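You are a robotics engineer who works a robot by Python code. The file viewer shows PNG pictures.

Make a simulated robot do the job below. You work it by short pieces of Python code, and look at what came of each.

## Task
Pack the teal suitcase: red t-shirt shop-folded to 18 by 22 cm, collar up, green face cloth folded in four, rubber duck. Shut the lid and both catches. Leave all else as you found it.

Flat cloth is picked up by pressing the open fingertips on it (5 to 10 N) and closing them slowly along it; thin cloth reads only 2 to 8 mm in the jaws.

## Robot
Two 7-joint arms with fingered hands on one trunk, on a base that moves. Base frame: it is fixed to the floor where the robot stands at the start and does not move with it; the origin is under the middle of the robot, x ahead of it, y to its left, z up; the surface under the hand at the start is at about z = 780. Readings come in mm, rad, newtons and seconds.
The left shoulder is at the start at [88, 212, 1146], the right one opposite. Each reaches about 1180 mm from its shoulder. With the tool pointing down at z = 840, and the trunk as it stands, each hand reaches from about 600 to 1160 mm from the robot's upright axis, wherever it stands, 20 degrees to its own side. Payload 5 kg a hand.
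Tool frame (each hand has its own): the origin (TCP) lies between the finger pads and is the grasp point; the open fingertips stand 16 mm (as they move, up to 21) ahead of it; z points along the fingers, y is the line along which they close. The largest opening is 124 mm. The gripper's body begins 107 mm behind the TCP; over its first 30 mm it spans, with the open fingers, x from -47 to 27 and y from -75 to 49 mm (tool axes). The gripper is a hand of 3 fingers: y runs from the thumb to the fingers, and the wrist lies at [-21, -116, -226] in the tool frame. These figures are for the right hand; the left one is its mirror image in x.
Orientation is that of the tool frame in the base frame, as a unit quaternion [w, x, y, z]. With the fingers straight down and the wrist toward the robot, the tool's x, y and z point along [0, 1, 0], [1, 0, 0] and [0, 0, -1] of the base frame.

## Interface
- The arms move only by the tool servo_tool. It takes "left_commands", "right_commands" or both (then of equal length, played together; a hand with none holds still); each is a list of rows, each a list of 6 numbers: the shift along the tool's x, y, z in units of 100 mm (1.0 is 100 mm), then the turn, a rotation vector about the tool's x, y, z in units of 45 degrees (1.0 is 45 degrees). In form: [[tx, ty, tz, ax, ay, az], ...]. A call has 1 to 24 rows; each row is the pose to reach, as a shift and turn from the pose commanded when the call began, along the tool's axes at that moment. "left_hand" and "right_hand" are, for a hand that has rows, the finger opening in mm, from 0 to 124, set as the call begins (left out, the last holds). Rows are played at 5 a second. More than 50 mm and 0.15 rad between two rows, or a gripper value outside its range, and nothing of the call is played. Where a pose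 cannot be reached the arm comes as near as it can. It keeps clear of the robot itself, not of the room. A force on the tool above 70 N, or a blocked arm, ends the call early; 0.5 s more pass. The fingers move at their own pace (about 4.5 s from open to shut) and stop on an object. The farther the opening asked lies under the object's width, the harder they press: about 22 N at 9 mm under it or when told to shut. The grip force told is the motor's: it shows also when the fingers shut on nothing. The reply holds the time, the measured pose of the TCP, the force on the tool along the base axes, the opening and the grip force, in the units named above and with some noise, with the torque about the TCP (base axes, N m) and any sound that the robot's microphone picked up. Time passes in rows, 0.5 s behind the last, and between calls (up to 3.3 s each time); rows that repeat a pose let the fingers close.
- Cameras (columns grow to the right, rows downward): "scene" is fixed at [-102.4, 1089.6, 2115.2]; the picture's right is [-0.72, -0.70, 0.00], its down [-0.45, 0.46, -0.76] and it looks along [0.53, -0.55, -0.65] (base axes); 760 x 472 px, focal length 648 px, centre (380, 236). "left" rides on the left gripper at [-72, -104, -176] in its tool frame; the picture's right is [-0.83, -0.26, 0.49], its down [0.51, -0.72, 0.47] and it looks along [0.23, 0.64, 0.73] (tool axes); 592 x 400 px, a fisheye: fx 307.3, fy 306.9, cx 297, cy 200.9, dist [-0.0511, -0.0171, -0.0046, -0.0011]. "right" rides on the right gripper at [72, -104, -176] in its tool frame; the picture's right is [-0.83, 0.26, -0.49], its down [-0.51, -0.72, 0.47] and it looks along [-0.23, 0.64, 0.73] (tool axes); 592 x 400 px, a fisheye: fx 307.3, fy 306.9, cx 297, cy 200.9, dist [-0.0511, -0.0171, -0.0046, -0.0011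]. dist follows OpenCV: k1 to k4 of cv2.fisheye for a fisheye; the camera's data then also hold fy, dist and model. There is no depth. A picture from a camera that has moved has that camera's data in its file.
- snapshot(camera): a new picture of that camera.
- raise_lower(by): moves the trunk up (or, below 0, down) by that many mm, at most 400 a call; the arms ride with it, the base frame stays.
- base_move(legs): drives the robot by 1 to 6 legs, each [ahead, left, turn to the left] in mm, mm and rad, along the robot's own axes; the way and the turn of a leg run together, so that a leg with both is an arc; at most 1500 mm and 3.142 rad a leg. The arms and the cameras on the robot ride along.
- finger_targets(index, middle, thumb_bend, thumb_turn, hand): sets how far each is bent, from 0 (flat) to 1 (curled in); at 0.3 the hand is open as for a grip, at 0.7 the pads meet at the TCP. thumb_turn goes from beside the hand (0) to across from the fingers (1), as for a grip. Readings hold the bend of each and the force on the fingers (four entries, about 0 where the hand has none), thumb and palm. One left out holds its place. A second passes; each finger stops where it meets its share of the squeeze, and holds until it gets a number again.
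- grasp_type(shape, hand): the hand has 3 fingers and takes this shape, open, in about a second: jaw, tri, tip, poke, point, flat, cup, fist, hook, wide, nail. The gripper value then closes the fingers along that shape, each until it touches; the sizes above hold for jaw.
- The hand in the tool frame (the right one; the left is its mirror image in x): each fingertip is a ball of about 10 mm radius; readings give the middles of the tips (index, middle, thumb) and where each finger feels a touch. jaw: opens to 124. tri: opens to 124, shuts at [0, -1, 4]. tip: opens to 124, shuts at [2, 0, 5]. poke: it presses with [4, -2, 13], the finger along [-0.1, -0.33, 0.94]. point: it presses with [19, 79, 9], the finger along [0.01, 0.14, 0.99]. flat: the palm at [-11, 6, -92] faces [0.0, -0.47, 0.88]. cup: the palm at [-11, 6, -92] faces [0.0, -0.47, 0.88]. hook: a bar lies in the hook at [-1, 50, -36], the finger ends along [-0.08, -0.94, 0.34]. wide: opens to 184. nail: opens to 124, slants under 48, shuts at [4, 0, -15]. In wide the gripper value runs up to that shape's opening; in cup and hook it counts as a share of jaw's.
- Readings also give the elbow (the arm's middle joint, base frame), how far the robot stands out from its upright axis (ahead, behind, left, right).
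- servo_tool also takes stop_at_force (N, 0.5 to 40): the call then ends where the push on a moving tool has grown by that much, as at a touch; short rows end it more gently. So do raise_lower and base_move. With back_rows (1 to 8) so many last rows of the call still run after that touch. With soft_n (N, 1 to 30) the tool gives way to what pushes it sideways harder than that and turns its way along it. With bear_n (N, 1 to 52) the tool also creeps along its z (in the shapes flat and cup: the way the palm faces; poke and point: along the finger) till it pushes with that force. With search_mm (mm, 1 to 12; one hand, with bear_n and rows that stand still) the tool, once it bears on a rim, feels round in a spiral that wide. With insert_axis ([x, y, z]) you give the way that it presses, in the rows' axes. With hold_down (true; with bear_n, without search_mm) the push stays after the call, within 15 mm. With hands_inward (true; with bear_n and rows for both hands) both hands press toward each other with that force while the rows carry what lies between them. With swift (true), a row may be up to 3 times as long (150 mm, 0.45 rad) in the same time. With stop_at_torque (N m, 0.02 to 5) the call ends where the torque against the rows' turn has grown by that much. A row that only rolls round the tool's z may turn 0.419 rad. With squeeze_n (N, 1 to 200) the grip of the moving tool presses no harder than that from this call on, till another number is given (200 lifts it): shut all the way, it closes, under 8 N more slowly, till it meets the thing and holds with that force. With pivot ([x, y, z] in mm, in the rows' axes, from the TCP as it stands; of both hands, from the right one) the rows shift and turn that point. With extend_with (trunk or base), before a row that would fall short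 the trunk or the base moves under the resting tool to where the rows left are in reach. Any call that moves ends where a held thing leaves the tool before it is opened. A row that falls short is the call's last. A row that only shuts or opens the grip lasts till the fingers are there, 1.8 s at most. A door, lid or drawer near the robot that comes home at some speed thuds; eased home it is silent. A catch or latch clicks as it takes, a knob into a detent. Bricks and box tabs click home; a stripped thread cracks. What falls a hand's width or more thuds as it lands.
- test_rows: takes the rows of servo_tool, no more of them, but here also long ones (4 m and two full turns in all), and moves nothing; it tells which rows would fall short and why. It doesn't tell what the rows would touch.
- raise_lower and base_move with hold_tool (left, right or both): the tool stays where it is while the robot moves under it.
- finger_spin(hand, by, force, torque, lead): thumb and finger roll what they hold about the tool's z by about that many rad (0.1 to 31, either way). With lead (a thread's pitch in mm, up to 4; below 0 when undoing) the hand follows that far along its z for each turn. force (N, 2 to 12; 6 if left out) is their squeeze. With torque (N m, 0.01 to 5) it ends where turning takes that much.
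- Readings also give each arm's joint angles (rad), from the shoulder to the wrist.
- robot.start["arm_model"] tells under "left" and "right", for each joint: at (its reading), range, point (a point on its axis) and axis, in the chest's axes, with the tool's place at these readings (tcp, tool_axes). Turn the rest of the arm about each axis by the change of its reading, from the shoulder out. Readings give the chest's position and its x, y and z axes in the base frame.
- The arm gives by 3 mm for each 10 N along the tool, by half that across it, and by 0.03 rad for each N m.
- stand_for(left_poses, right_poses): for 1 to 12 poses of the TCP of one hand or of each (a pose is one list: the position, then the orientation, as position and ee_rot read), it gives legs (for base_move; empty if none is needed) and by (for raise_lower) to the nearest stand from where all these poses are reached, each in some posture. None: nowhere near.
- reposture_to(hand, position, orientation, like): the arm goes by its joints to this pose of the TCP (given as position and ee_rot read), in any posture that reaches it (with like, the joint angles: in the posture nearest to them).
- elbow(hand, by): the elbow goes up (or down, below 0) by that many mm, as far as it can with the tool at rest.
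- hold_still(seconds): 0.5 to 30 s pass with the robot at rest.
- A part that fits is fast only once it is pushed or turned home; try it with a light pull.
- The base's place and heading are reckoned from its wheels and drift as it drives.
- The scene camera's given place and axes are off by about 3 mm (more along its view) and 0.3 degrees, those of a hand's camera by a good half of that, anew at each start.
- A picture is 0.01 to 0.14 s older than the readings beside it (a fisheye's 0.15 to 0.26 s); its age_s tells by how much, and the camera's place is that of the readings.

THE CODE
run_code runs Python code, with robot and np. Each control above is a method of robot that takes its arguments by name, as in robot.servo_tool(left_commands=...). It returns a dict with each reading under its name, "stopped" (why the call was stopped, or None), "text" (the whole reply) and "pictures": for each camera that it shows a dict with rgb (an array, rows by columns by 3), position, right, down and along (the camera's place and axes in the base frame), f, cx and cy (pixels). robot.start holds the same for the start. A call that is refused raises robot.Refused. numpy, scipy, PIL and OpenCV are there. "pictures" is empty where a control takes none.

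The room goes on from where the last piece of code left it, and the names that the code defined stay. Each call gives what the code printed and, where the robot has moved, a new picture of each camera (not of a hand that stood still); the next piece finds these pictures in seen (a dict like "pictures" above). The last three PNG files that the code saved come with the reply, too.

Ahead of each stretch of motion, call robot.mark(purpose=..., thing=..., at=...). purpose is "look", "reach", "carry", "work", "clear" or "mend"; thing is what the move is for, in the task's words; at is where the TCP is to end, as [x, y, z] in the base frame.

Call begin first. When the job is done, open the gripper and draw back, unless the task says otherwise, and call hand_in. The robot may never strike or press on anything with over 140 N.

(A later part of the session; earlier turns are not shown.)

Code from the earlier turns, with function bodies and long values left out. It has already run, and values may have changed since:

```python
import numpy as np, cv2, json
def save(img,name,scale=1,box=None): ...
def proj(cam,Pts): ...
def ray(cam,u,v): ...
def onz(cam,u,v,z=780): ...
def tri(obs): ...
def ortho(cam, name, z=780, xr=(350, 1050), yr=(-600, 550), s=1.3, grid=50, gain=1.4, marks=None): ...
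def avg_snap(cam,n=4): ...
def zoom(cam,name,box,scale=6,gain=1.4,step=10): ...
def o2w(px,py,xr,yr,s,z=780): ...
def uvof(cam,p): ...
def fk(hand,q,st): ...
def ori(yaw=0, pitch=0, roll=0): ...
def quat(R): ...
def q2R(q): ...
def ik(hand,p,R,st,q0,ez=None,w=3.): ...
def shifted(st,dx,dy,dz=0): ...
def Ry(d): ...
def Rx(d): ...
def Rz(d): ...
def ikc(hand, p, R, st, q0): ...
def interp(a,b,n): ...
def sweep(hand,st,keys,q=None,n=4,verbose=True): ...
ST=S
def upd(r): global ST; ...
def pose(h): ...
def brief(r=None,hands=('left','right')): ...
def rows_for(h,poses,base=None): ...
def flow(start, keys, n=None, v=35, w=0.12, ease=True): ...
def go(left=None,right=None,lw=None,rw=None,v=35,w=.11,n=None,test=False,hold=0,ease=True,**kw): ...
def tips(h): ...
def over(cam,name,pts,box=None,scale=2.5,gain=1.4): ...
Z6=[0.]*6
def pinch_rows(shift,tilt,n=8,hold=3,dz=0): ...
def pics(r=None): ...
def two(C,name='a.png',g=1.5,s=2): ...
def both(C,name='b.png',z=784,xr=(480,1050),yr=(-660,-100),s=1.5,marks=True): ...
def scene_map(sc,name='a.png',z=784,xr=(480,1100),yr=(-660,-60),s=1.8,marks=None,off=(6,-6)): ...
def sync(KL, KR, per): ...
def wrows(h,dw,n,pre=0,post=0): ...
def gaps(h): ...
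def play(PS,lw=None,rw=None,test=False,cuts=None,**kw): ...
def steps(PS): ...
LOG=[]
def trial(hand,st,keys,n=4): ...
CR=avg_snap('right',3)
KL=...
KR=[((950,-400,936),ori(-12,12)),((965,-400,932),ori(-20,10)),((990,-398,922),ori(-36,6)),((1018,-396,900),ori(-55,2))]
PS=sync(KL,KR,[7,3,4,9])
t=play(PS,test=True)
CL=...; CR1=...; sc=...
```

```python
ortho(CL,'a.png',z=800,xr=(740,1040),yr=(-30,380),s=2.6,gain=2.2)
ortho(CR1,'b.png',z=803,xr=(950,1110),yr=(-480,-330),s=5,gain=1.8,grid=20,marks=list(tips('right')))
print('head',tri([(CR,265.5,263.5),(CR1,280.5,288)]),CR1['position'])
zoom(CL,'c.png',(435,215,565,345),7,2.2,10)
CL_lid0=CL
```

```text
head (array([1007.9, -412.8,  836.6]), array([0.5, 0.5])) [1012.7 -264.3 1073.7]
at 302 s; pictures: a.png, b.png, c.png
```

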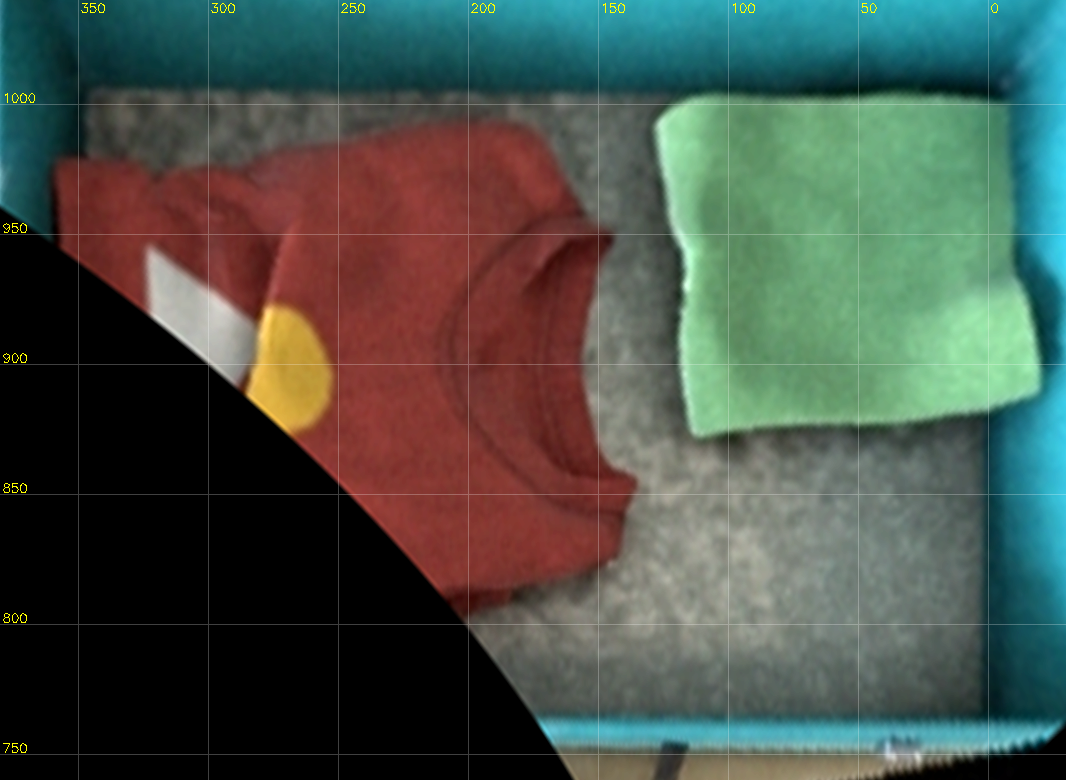

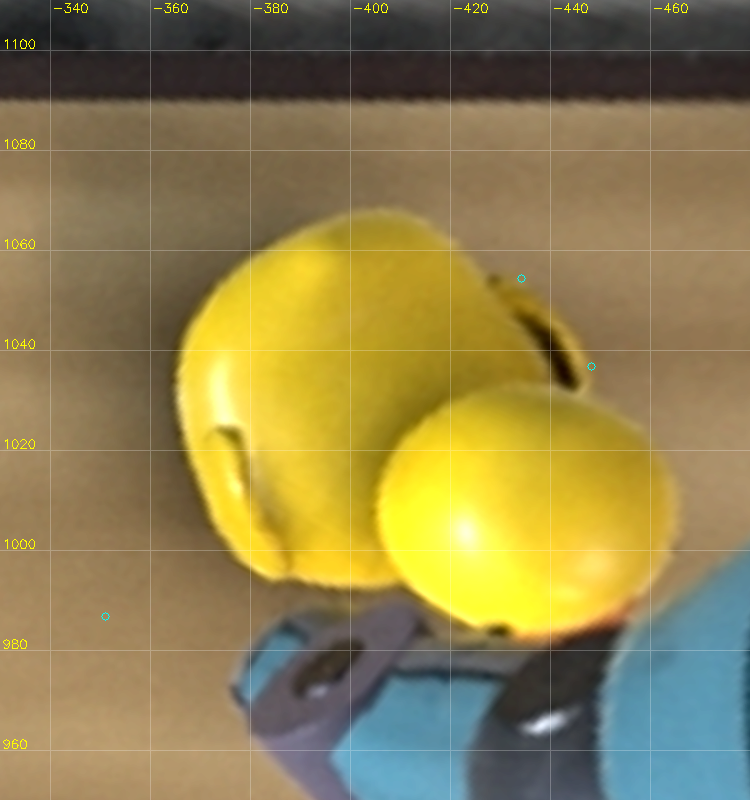

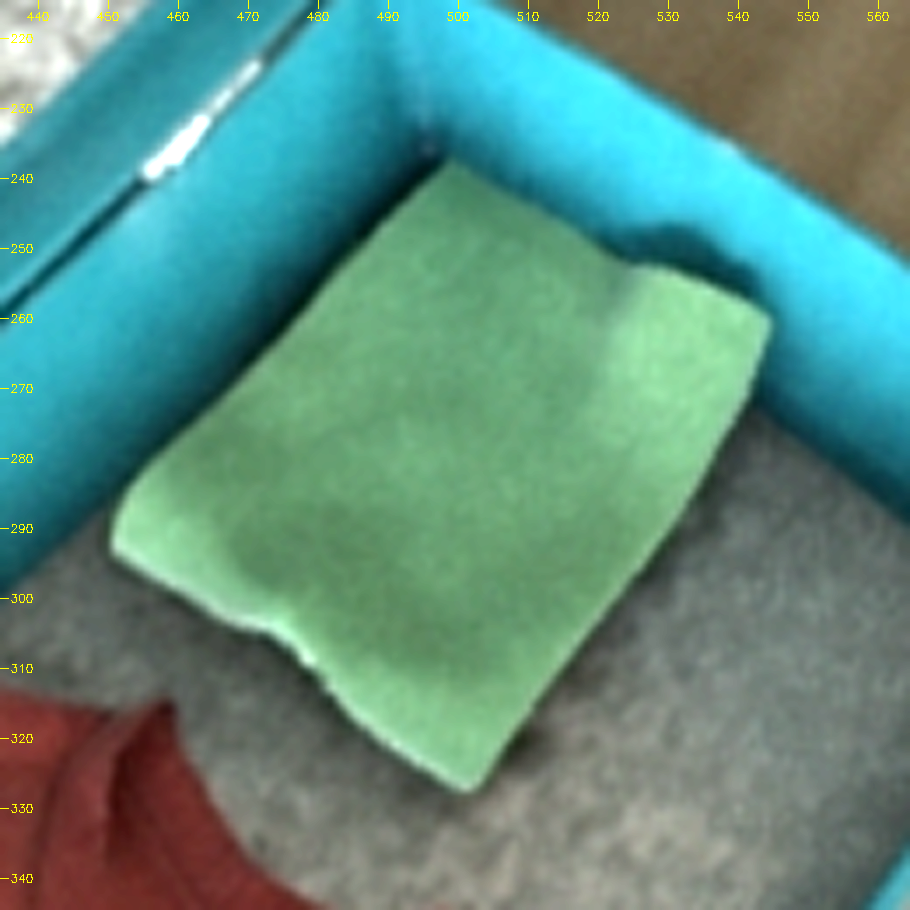

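```python
robot.mark(purpose='reach',thing='rubber duck',at=[1027,-404,804])
r=go(right=[((1026,-403,860),ori(-58,2)),((1027,-404,804),ori(-58,2))],n=7,rw=90)
r=upd(robot.servo_tool(right_commands=[Z6]*6,right_hand=45,squeeze_n=12)); brief(r,('right',)); print(ST['right_fingertips'],ST['right_finger forces'],ST.get('right_touch'))
```

```text
t 304.0 stopped None base [101.8, -24.2, -0.002]
  right [1026.3, -404.1, 803.3] z [ 0.02 -0.03 -1.  ] y [ 0.53 -0.85  0.03] F [0.0, -0.2, -0.4] w 87.0 g 0.0 elb [528.2, -463.9, 1047.1] q [ 1.4   0.56 -0.97  1.13  0.34 -1.48  1.47]
t 306.4 stopped None base [101.8, -24.2, -0.002]
  right [1026.2, -403.9, 803.7] z [ 0.02 -0.03 -1.  ] y [ 0.53 -0.85  0.04] F [0.2, -0.5, -0.2] w 45.4 g 0.0 elb [528.2, -463.9, 1047.1] q [ 1.4   0.56 -0.97  1.13  0.34 -1.48  1.47]
[[8.8, 31.8, 5.1], [-15.1, 31.9, 4.8], [0.6, -33.1, 2.4]] [0.0, 0.0, 0.0, 0.0, 0.0, 0.1] [None, None, [4.3, -18.0, 17.2]]
at 306 s; pictures: scene, right
```

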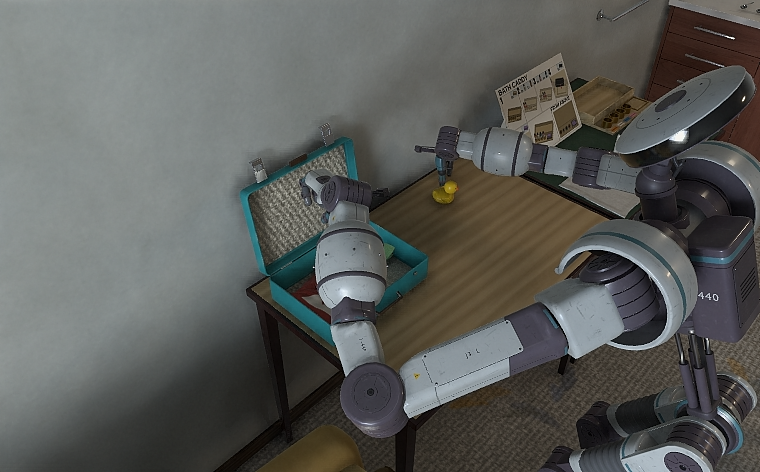

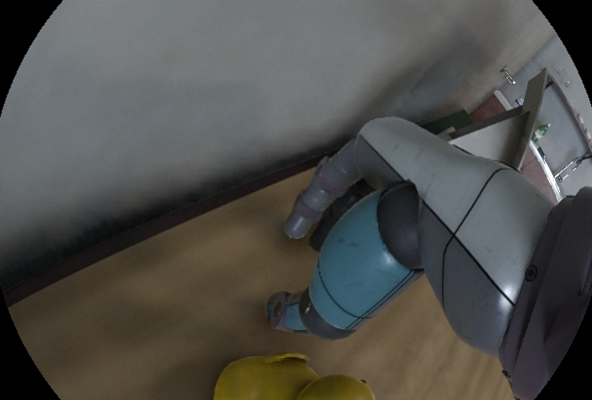

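```python
CR2=avg_snap('right',2); sc2=avg_snap('scene',4); CL=avg_snap('left',2)
zoom(sc2,'a.png',(420,150,475,215),14,1.5,10)
ortho(CR2,'b.png',z=803,xr=(920,1110),yr=(-480,-290),s=4,gain=1.8,grid=20,marks=list(tips('right')))
zoom(CL,'c.png',(520,70,592,170),8,2,10)
print(LOG[-1]['text'][:300])
```

```text
time_s: 302.2
left_position: [900.4, 260.4, 1110.0]
left_ee_rot: [0.15, 0.78, 0.597, 0.117]
left_wrist_force: [-0.2, 0.5, 0.3]
left_ft_torque: [-0.05, 0.03, -0.05]
left_width: 39.1
left_gripper_force: 0.2
left_shape: jaw
left_bend: [0.57, 0.57, 0.57, 1.0]
left_finger forces: [0.0, 0.1, 0.0, 0.0, 0.0
at 306 s; pictures: a.png, b.png, c.png
```

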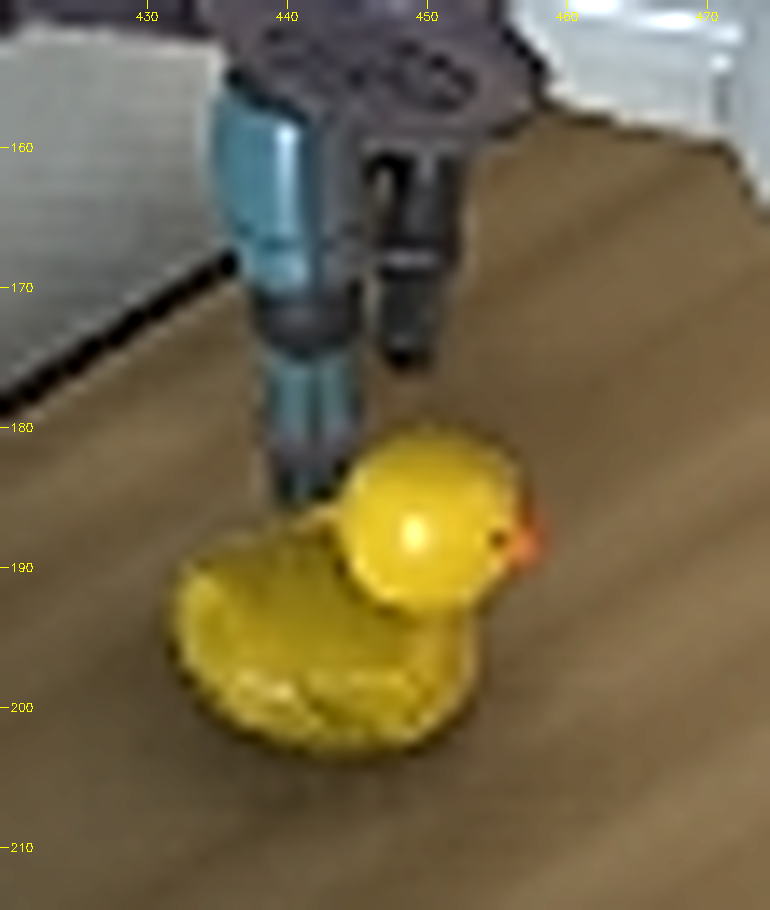

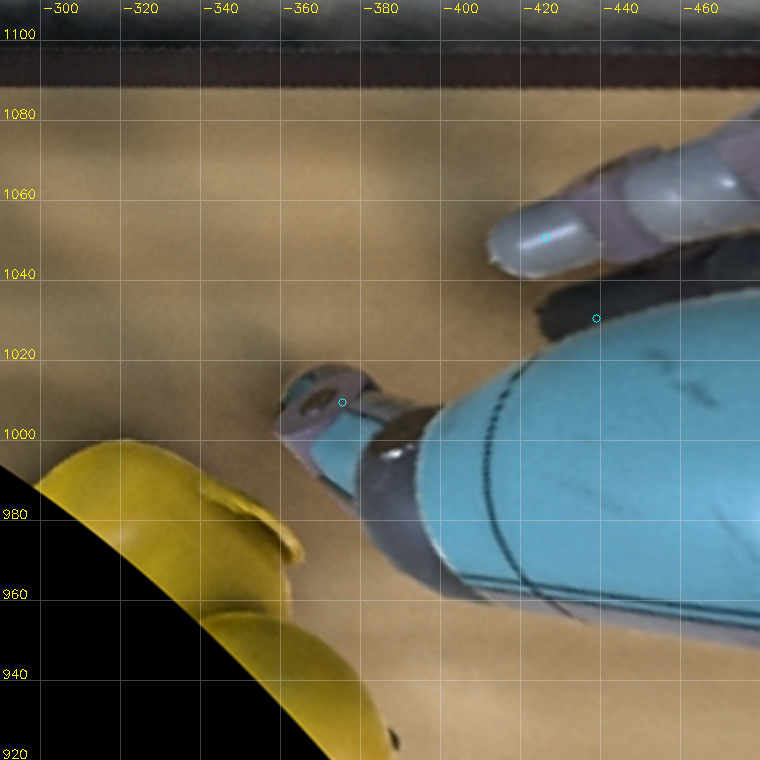

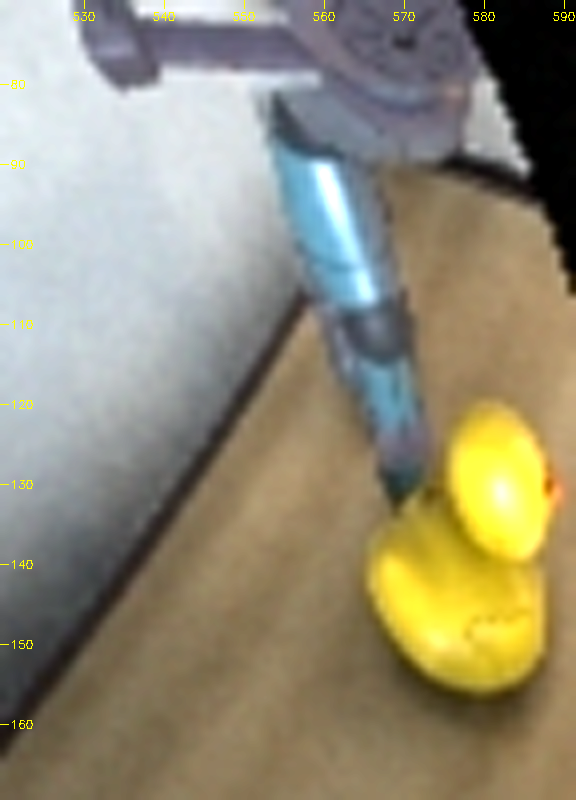

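```python
d=np.array(onz(sc2,450.2,186.6,837))-np.array(onz(sc2,449.5,170.5,837)); H=np.array([1008,-413,837])+d; print(H)
robot.mark(purpose='mend',thing='rubber duck',at=[float(H[0]),float(H[1]),890])
r=go(right=[((1022,-400,870),ori(-58,2)),((H[0]+25,H[1]-20,897),ori(-58,2)),((H[0]+2,H[1]+2,890),ori(-58,2))],n=9,rw=70)
CR3=avg_snap('right',2); zoom(CR3,'a.png',(190,230,350,360),6,1.8,10)
ortho(CR3,'b.png',z=837,xr=(880,1020),yr=(-410,-270),s=5,gain=1.8,grid=20,marks=list(tips('right')))
```

```text
[ 945.96 -341.08  837.  ]
t 308.8 stopped None base [101.8, -24.2, -0.002]
  right [948.8, -338.9, 890.6] z [ 0.02 -0.03 -1.  ] y [ 0.53 -0.85  0.03] F [0.4, -0.7, -0.3] w 67.5 g 0.1 elb [507.0, -499.0, 1053.0] q [ 1.38  0.64 -0.95  1.53  0.38 -1.79  1.56]
at 309 s; pictures: scene, right, a.png, b.png
```

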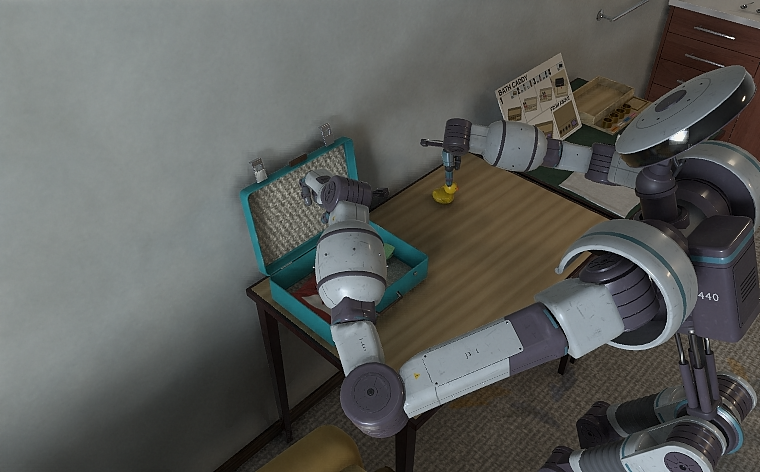

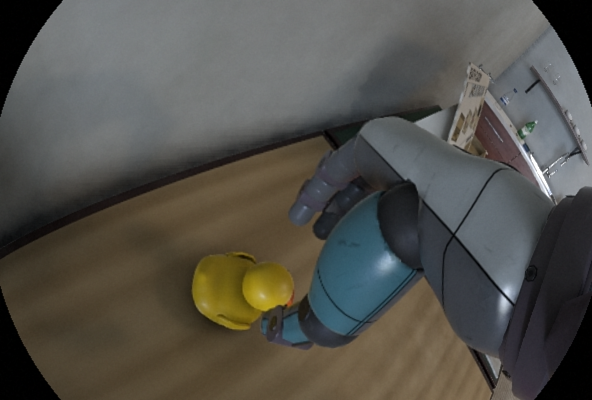

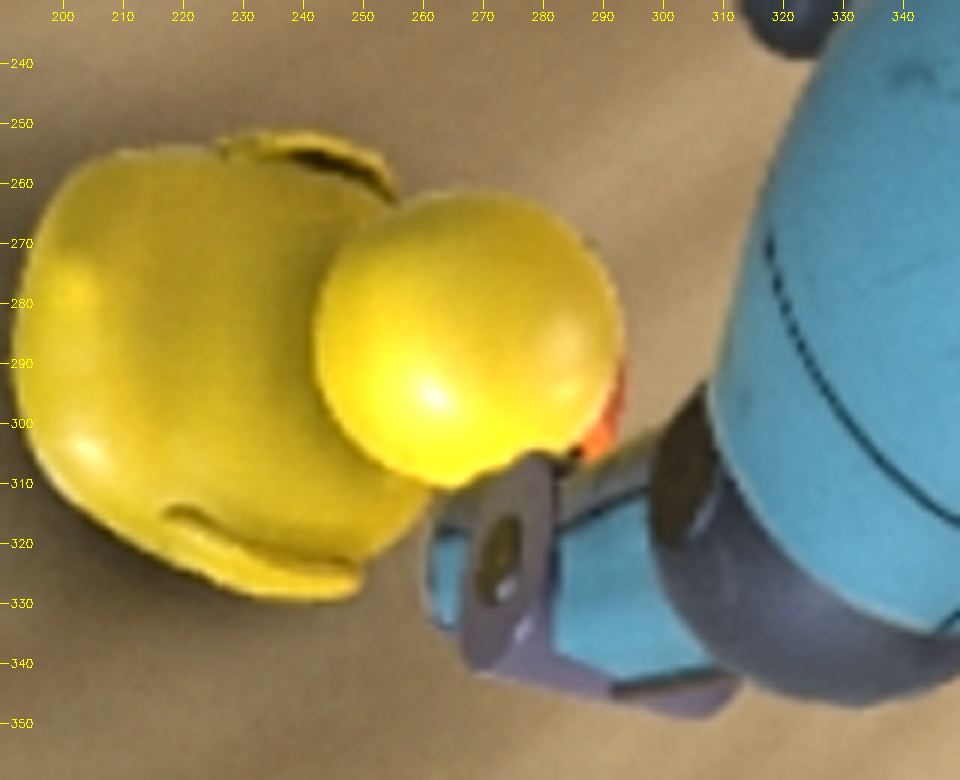

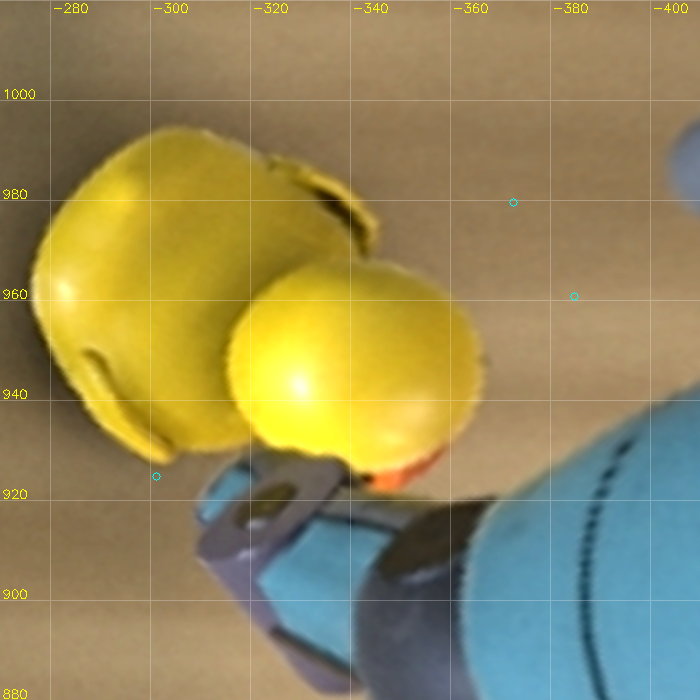

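```python
robot.mark(purpose='reach',thing='rubber duck',at=[948,-338,835])
r=go(right=[((948.4,-338.4,835),ori(-52,2))],n=5,rw=62)
r=upd(robot.servo_tool(right_commands=[Z6]*7,right_hand=15,squeeze_n=6)); brief(r,('right',)); print(ST['right_fingertips'],ST['right_finger forces'],r.get('right_touch'))
CR3=avg_snap('right',2); zoom(CR3,'a.png',(200,190,380,370),5,1.8,10)
```

```text
t 310.2 stopped None base [101.8, -24.2, -0.002]
  right [948.3, -338.6, 834.9] z [ 0.01 -0.03 -1.  ] y [ 0.61 -0.79  0.03] F [-0.2, -0.8, -0.5] w 61.8 g 0.0 elb [491.0, -502.1, 1032.9] q [ 1.32  0.65 -0.97  1.51  0.35 -1.66  1.51]
t 312.6 stopped None base [101.8, -24.2, -0.002]
  right [948.2, -338.7, 835.0] z [ 0.01 -0.03 -1.  ] y [ 0.61 -0.79  0.03] F [0.0, -0.6, -0.3] w 32.7 g 4.0 elb [491.1, -502.9, 1033.1] q [ 1.32  0.65 -0.97  1.51  0.35 -1.66  1.51]
   > right_touch: [[6.2, 17.7, 1.7], [-12.7, 17.0, 1.3], [0.6, -21.5, -0.2]]
[[9.0, 23.7, 5.3], [-14.1, 24.2, 4.8], [-0.9, -27.6, 3.5]] [3.1, 0.7, 0.1, 0.1, 3.9, 0.1] [[6.2, 17.7, 1.7], [-12.7, 17.0, 1.3], [0.6, -21.5, -0.2]]
at 313 s; pictures: scene, right, a.png
```

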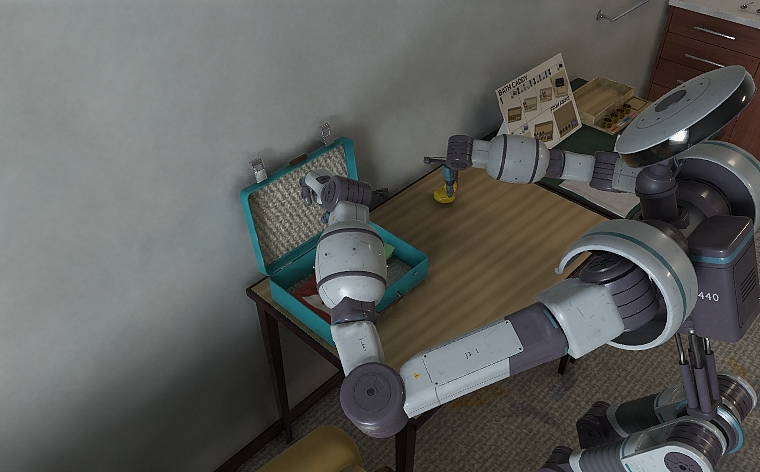

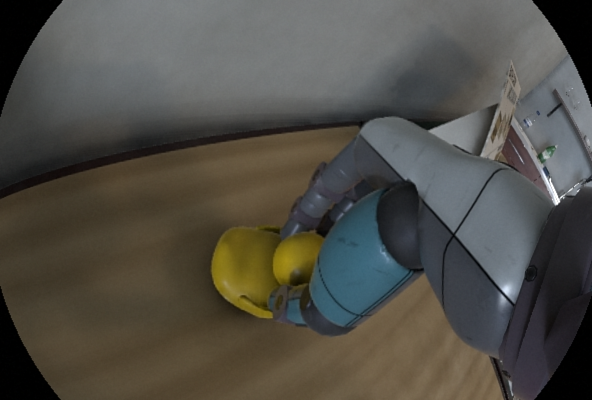

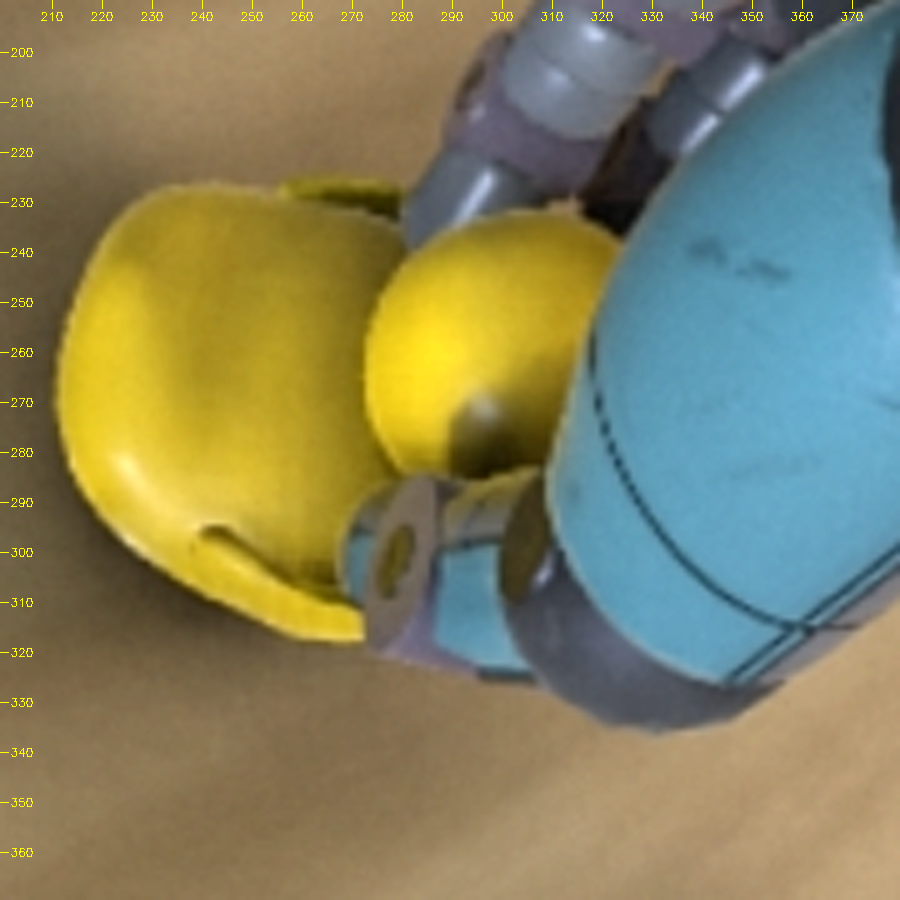

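```python
robot.mark(purpose='carry',thing='rubber duck',at=[814,76,840])
R=ori(-52,2)
KR=[((947,-335,865),R),((910,-200,938),R),((832,15,940),R),((814,76,885),R),((814,76,850),R),((814,76,840),R)]
PS=sync(None,KR,[3,5,6,4,3,2]); steps(PS); t=play(PS,test=True)
if t.startswith('every'):
    r=play(PS); print(ST['right_finger forces'],r.get('right_touch'))
    CR3=avg_snap('right',2); zoom(CR3,'a.png',(40,100,380,400),3,1.8,20)
```

```text
right 23 max step 44 mm 0.003 rad
23 every row is in reach
right fingertips at the last pose, as now bent (base frame): [[835.0, 63.0, 835.0], [816.0, 48.0, 835.0], [796.0, 98.0, 835.0]]
t 317.5 stopped None base [101.7, -24.2, -0.002]
  right [813.5, 75.9, 839.9] z [ 0.02 -0.02 -1.  ] y [ 0.62 -0.79  0.03] F [-0.1, -0.7, 1.2] w 32.5 g 6.3 elb [640.2, -259.1, 1182.1] q [ 1.84  0.12 -1.82  1.54  0.95 -1.8   2.38]
   > right_touch: [[6.9, 20.1, 6.3], [-12.9, 16.3, 1.4], [0.7, -20.4, 1.3]]
[5.0, 2.0, 0.0, 0.0, 5.4, 0.1] [[6.9, 20.1, 6.3], [-12.9, 16.3, 1.4], [0.7, -20.4, 1.3]]
at 318 s; pictures: scene, right, a.png
```

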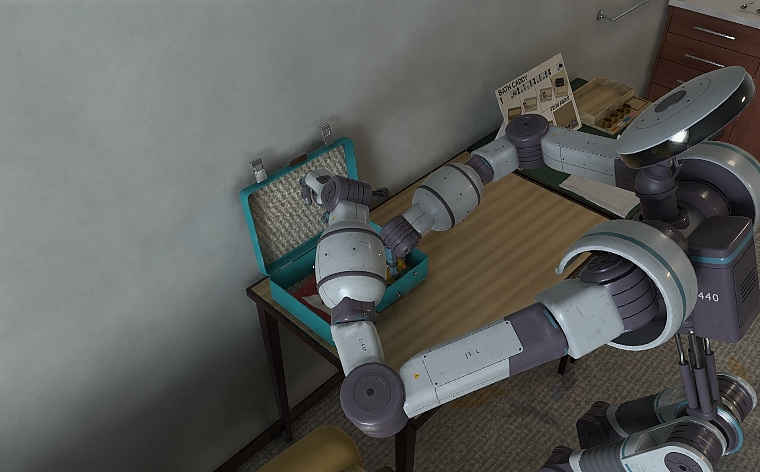

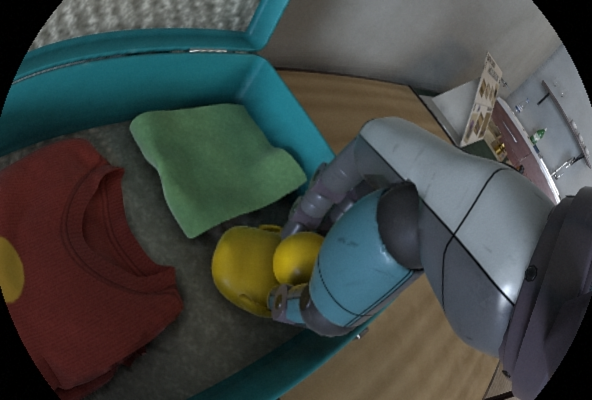

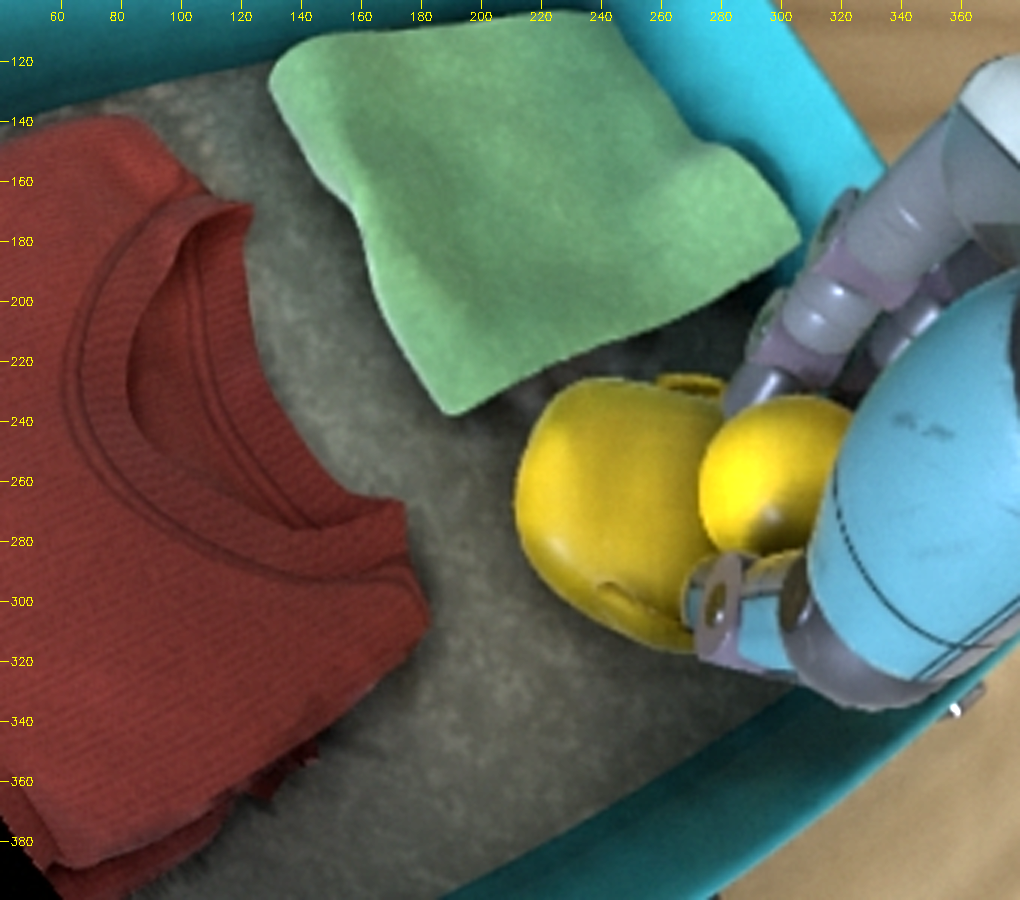

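```python
L=CL_lid0
for n,a,b in(('cloth near-right',(544.5,260),(307,179.5)),('cloth near-left',(502,327.5),(190,238)),('cloth far-right',(499,237),(241,106)),('cloth far-left',(450.5,293),(129.5,127)),('collar far',(459,315),(123.5,168)),('collar near',(498.5,345.5),(174,268))):
    print(n,tri([(L,*a),(CR3,*b)]))
ortho(CR3,'a.png',z=800,xr=(740,1040),yr=(-30,380),s=2.6,gain=2.2)
sc=avg_snap('scene',3); zoom(sc,'b.png',(262,255,362,355),9,2.0,10)
```

```text
cloth near-right (array([887.9, -17.8, 803.2]), array([0.8, 0.8]))
cloth near-left (array([897.6,  91. , 718.9]), array([1.9, 1.9]))
cloth far-right (array([1020.3,  -21.9,  772.8]), array([2.9, 2.9]))
cloth far-left (array([1007.1,  127. ,  778.4]), array([4.6, 4.6]))
collar far (array([962.6, 143.8, 773.5]), array([4.9, 4.9]))
collar near (array([873.9, 120.5, 721.1]), array([3.7, 3.7]))
at 318 s; pictures: a.png, b.png
```

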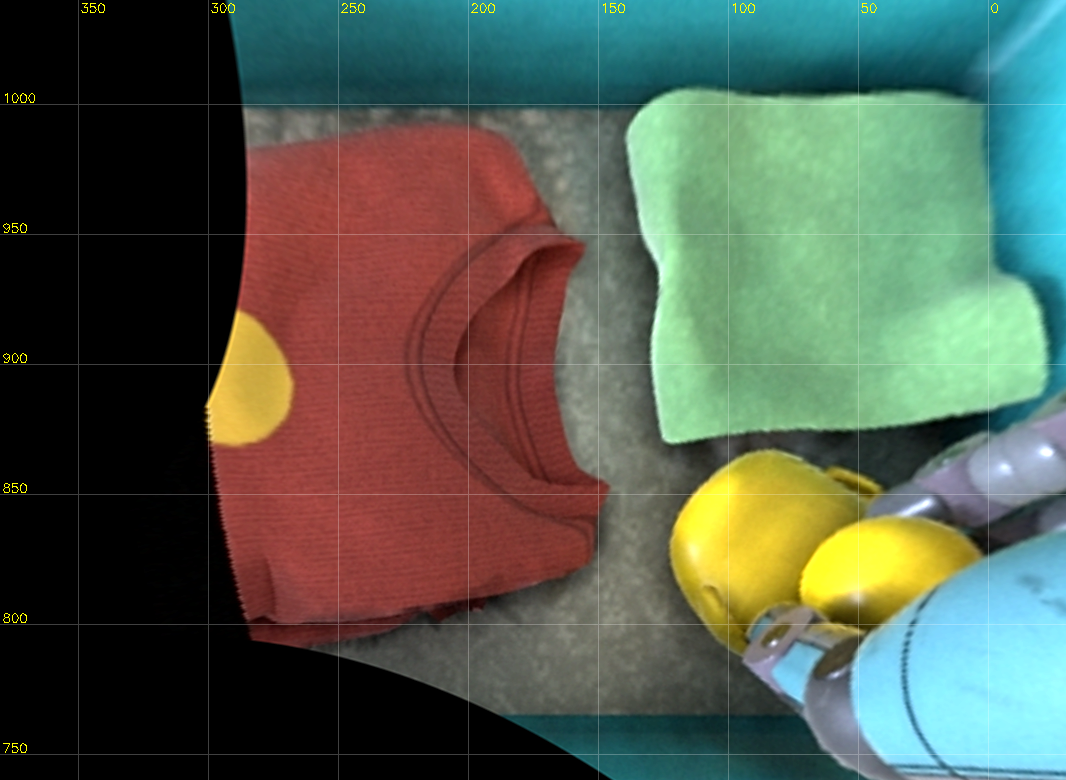

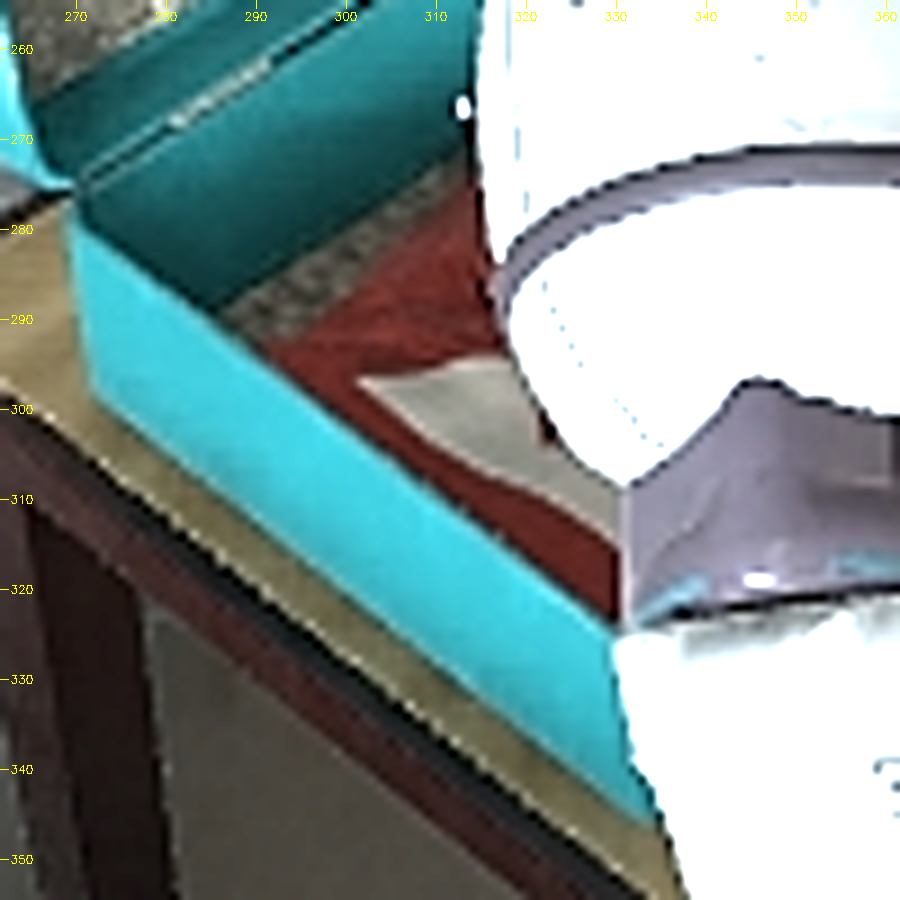

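```python
robot.mark(purpose='clear',thing='rubber duck',at=[880,60,895])
R=ori(-52,2)
KR=[((814,76,841),R),((816,75,882),R),((868,62,893),ori(-35,6))]
PS=sync(None,KR,[5,3,4]); r=play(PS,rw=58,squeeze_n=200)
CR4=avg_snap('right',3); sc=avg_snap('scene',3)
zoom(CR4,'a.png',(0,100,380,400),3,1.8,20); print(CR4['position'])
ortho(CR4,'b.png',z=800,xr=(740,1040),yr=(-30,380),s=2.6,gain=2.2,marks=list(tips('right')))
```

```text
t 321.4 stopped None base [101.7, -24.2, -0.002]
  right [868.1, 62.4, 892.5] z [ 0.09 -0.06 -0.99] y [ 0.82 -0.57  0.11] F [-0.2, -0.5, -0.5] w 56.8 g 0.0 elb [643.8, -285.9, 1235.0] q [ 1.95  0.18 -1.86  1.58  0.86 -1.65  2.11]
[ 808.4  192.4 1055.9]
at 321 s; pictures: scene, right, a.png, b.png
```

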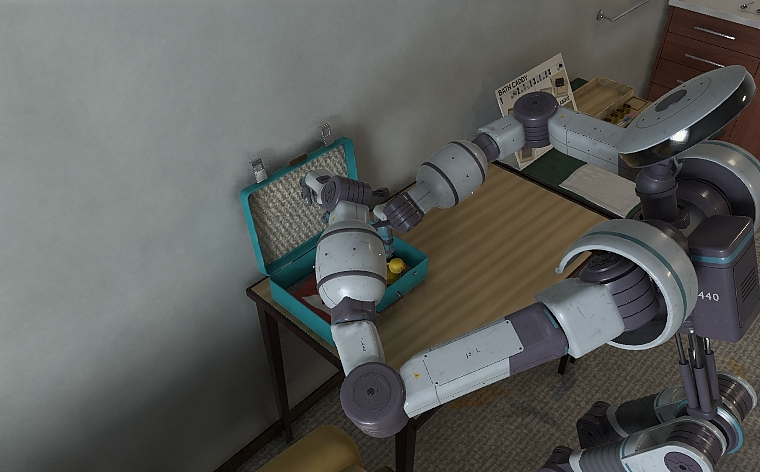

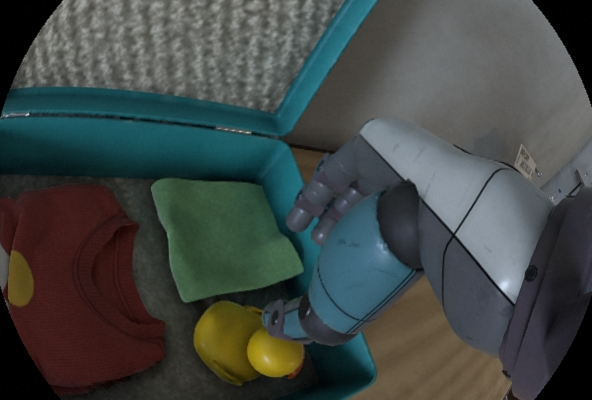

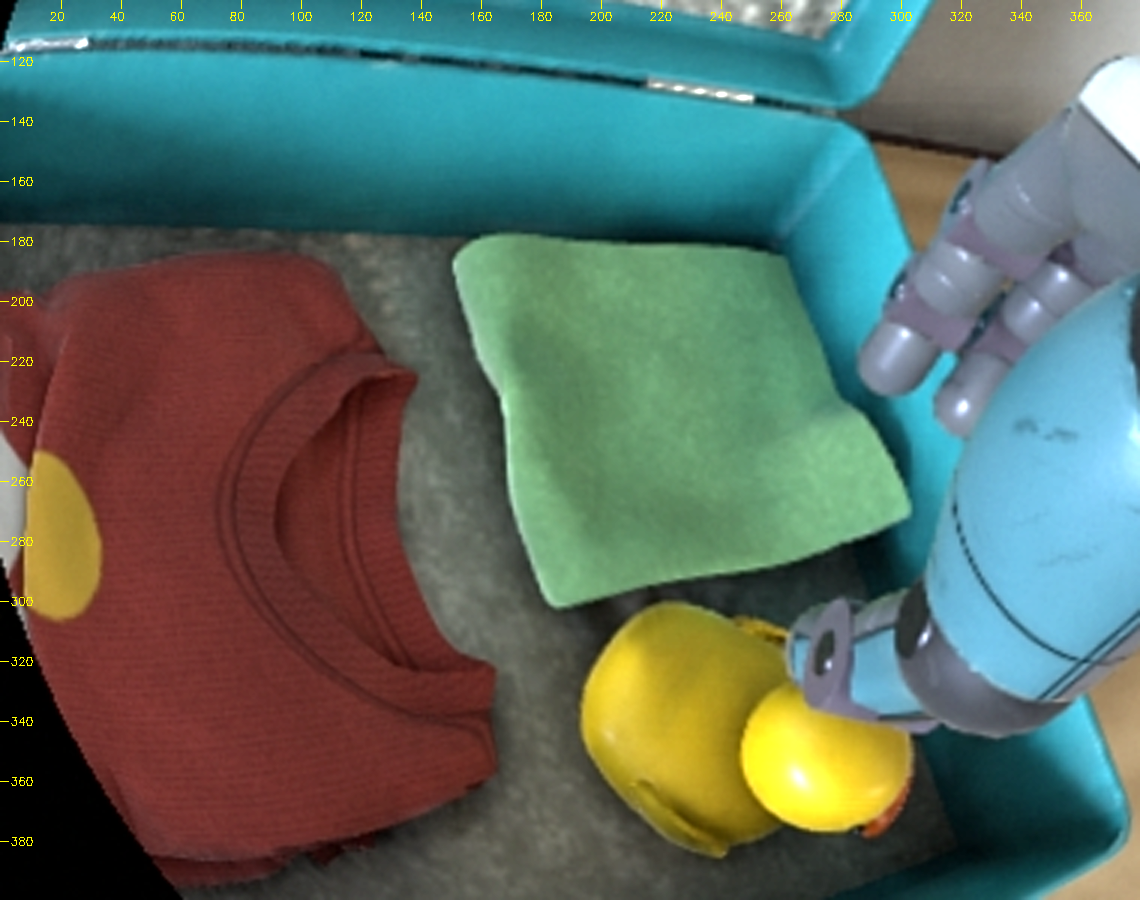

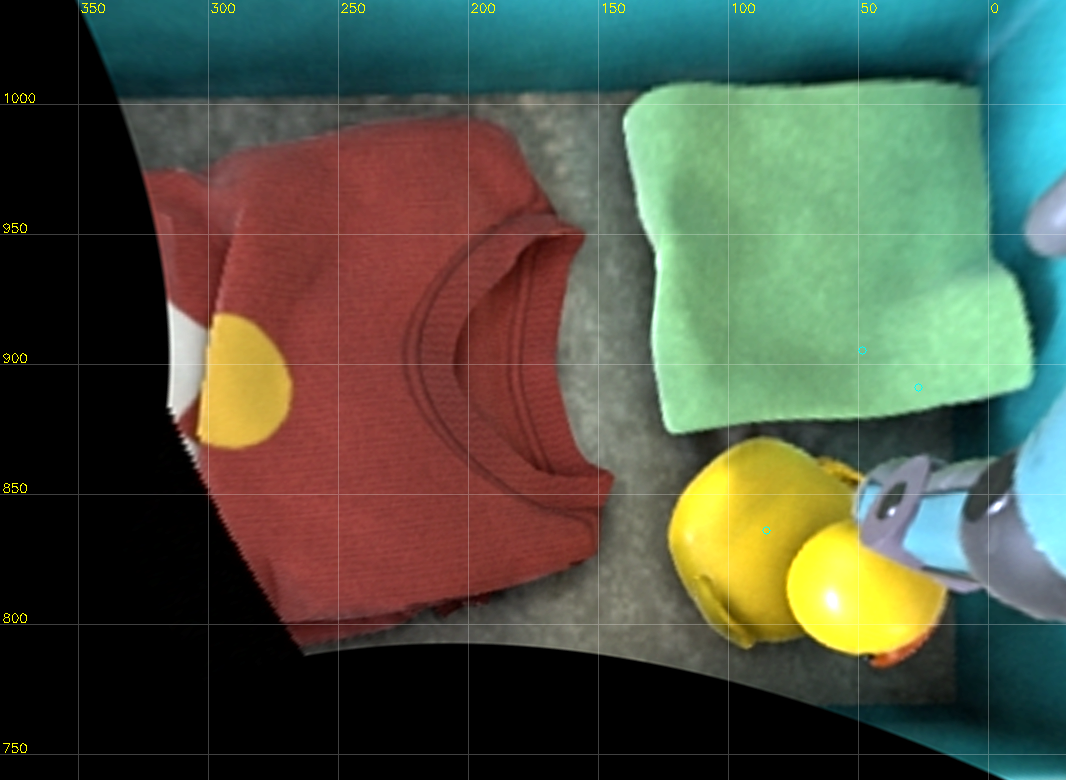

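```python
robot.mark(purpose='work',thing='green face cloth',at=[912,40,812])
r=go(right=[((900,45,880),ori(-10,2)),((912,40,842),ori(0,1))],n=6,rw=20)
r=go(right=[((912,42,808),ori(0,1))],n=4,stop_at_force=4); print(tips('right').round())
p=pose('right')[0]
KR=[((912,48,p[2]+1),ori(0,1)),((912,58,p[2]+30),ori(0,1)),((905,150,885),ori(0,1))]
PS=sync(None,KR,[2,3,4]); r=play(PS,rw=None)
CR5=avg_snap('right',2)
ortho(CR5,'b.png',z=800,xr=(740,1040),yr=(-30,380),s=2.6,gain=2.2,marks=list(tips('right')))
sc=avg_snap('scene',3); zoom(sc,'a.png',(340,215,435,305),9,2.0,10)
```

```text
t 323.1 stopped None base [101.8, -24.2, -0.002]
  right [911.9, 39.9, 842.0] z [ 0.02 -0.   -1.  ] y [ 1.   -0.    0.02] F [0.2, -0.4, 0.0] w 20.7 g 0.0 elb [630.0, -360.0, 1227.0] q [ 1.94  0.33 -1.92  1.56  0.79 -1.09  1.56]
t 325.0 stopped stopped in row 4 (right hand): the force on the tool changed by as much as was asked; the commanded pose now lies on the row's line, as far along as the tool got base [101.8, -24.1, -0.002]
  right [912.0, 41.0, 818.7] z [ 0.02  0.   -1.  ] y [1.   0.   0.02] F [-0.3, 0.0, 3.1] w 19.8 g 0.1 elb [630.0, -356.0, 1212.9] q [ 1.91  0.32 -1.93  1.54  0.76 -1.07  1.57]
[[931.  50. 814.]
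 [931.  24. 813.]
 [891.  41. 816.]]
t 327.4 stopped None base [101.7, -24.1, -0.002]
  right [905.0, 150.4, 884.2] z [ 0.02  0.   -1.  ] y [1.   0.   0.02] F [-0.2, 0.3, 0.4] w 20.3 g 0.0 elb [645.0, -271.1, 1236.8] q [ 1.96  0.15 -1.86  1.46  0.86 -1.18  1.56]
at 327 s; pictures: scene, right, b.png, a.png
```

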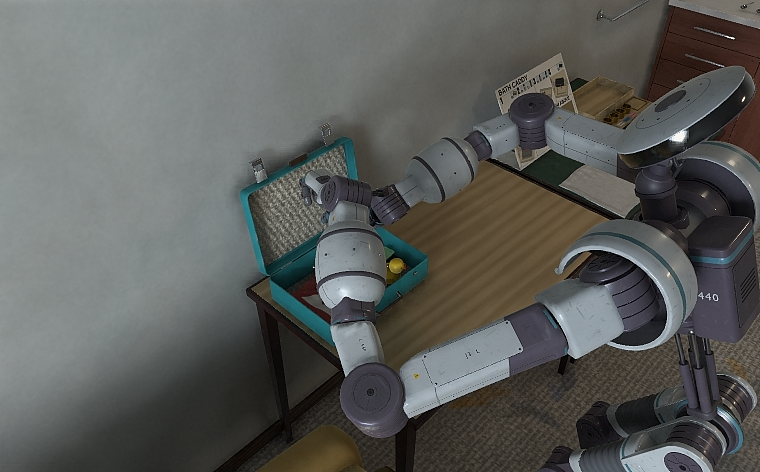

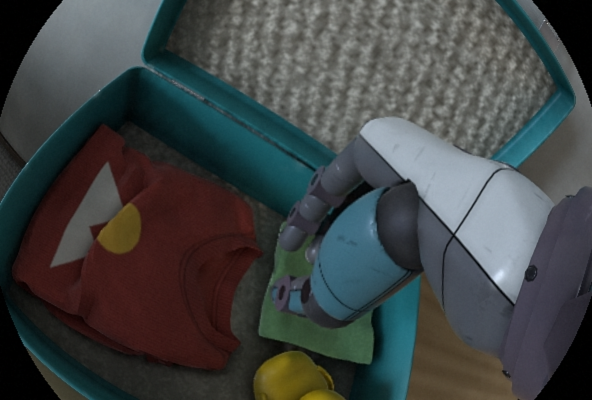

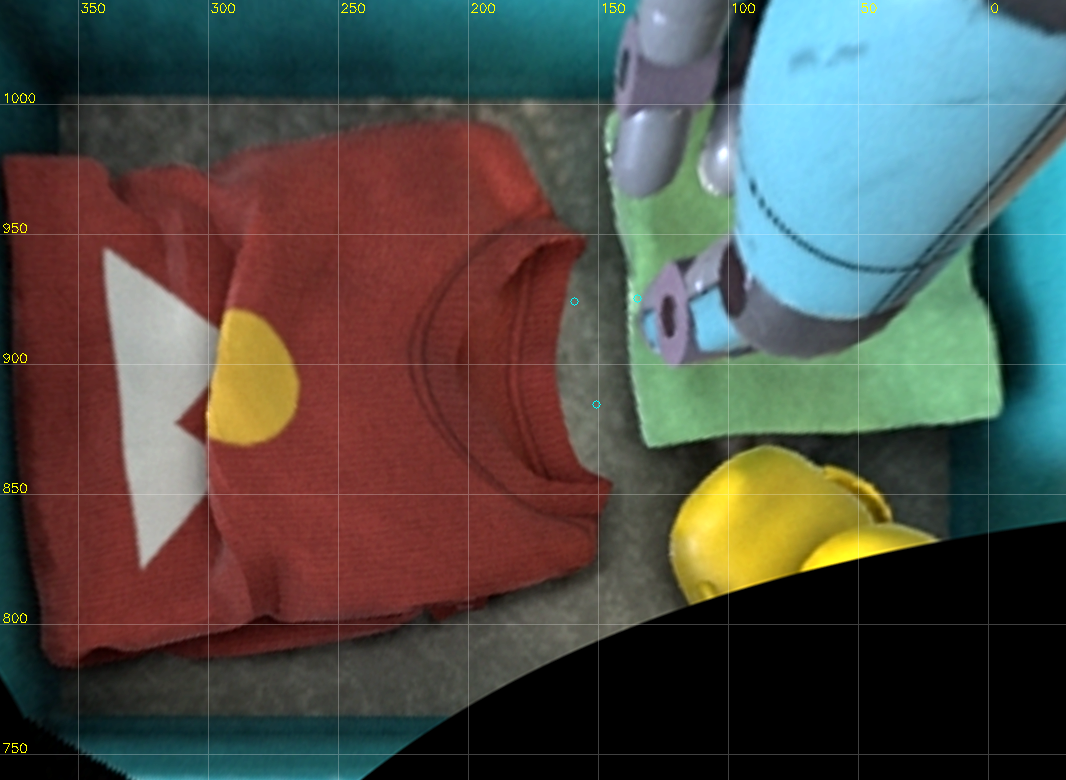

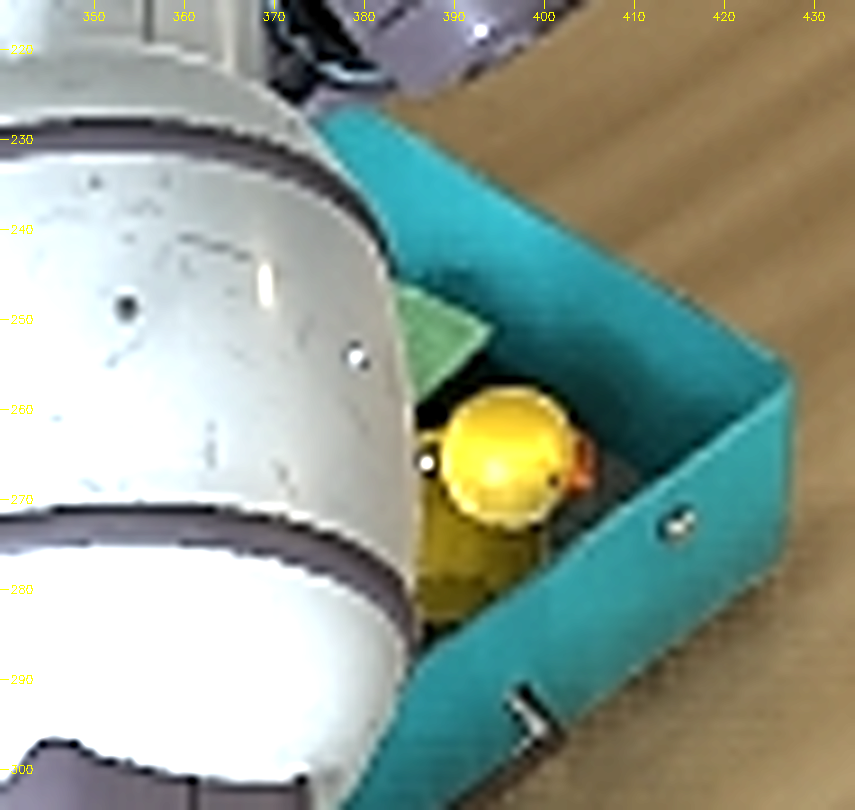

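```python
CL=avg_snap('left',4); sc=avg_snap('scene',5)
zoom(CL,'a.png',(265,30,435,175),7,1.9,10)
zoom(sc,'b.png',(235,115,365,205),8,1.5,10)
zoom(CR5,'c.png',(480,0,592,170),6,2.2,10)
print(CL['position'])
```

```text
[ 725.5  231.8 1235.5]
at 327 s; pictures: a.png, b.png, c.png
```

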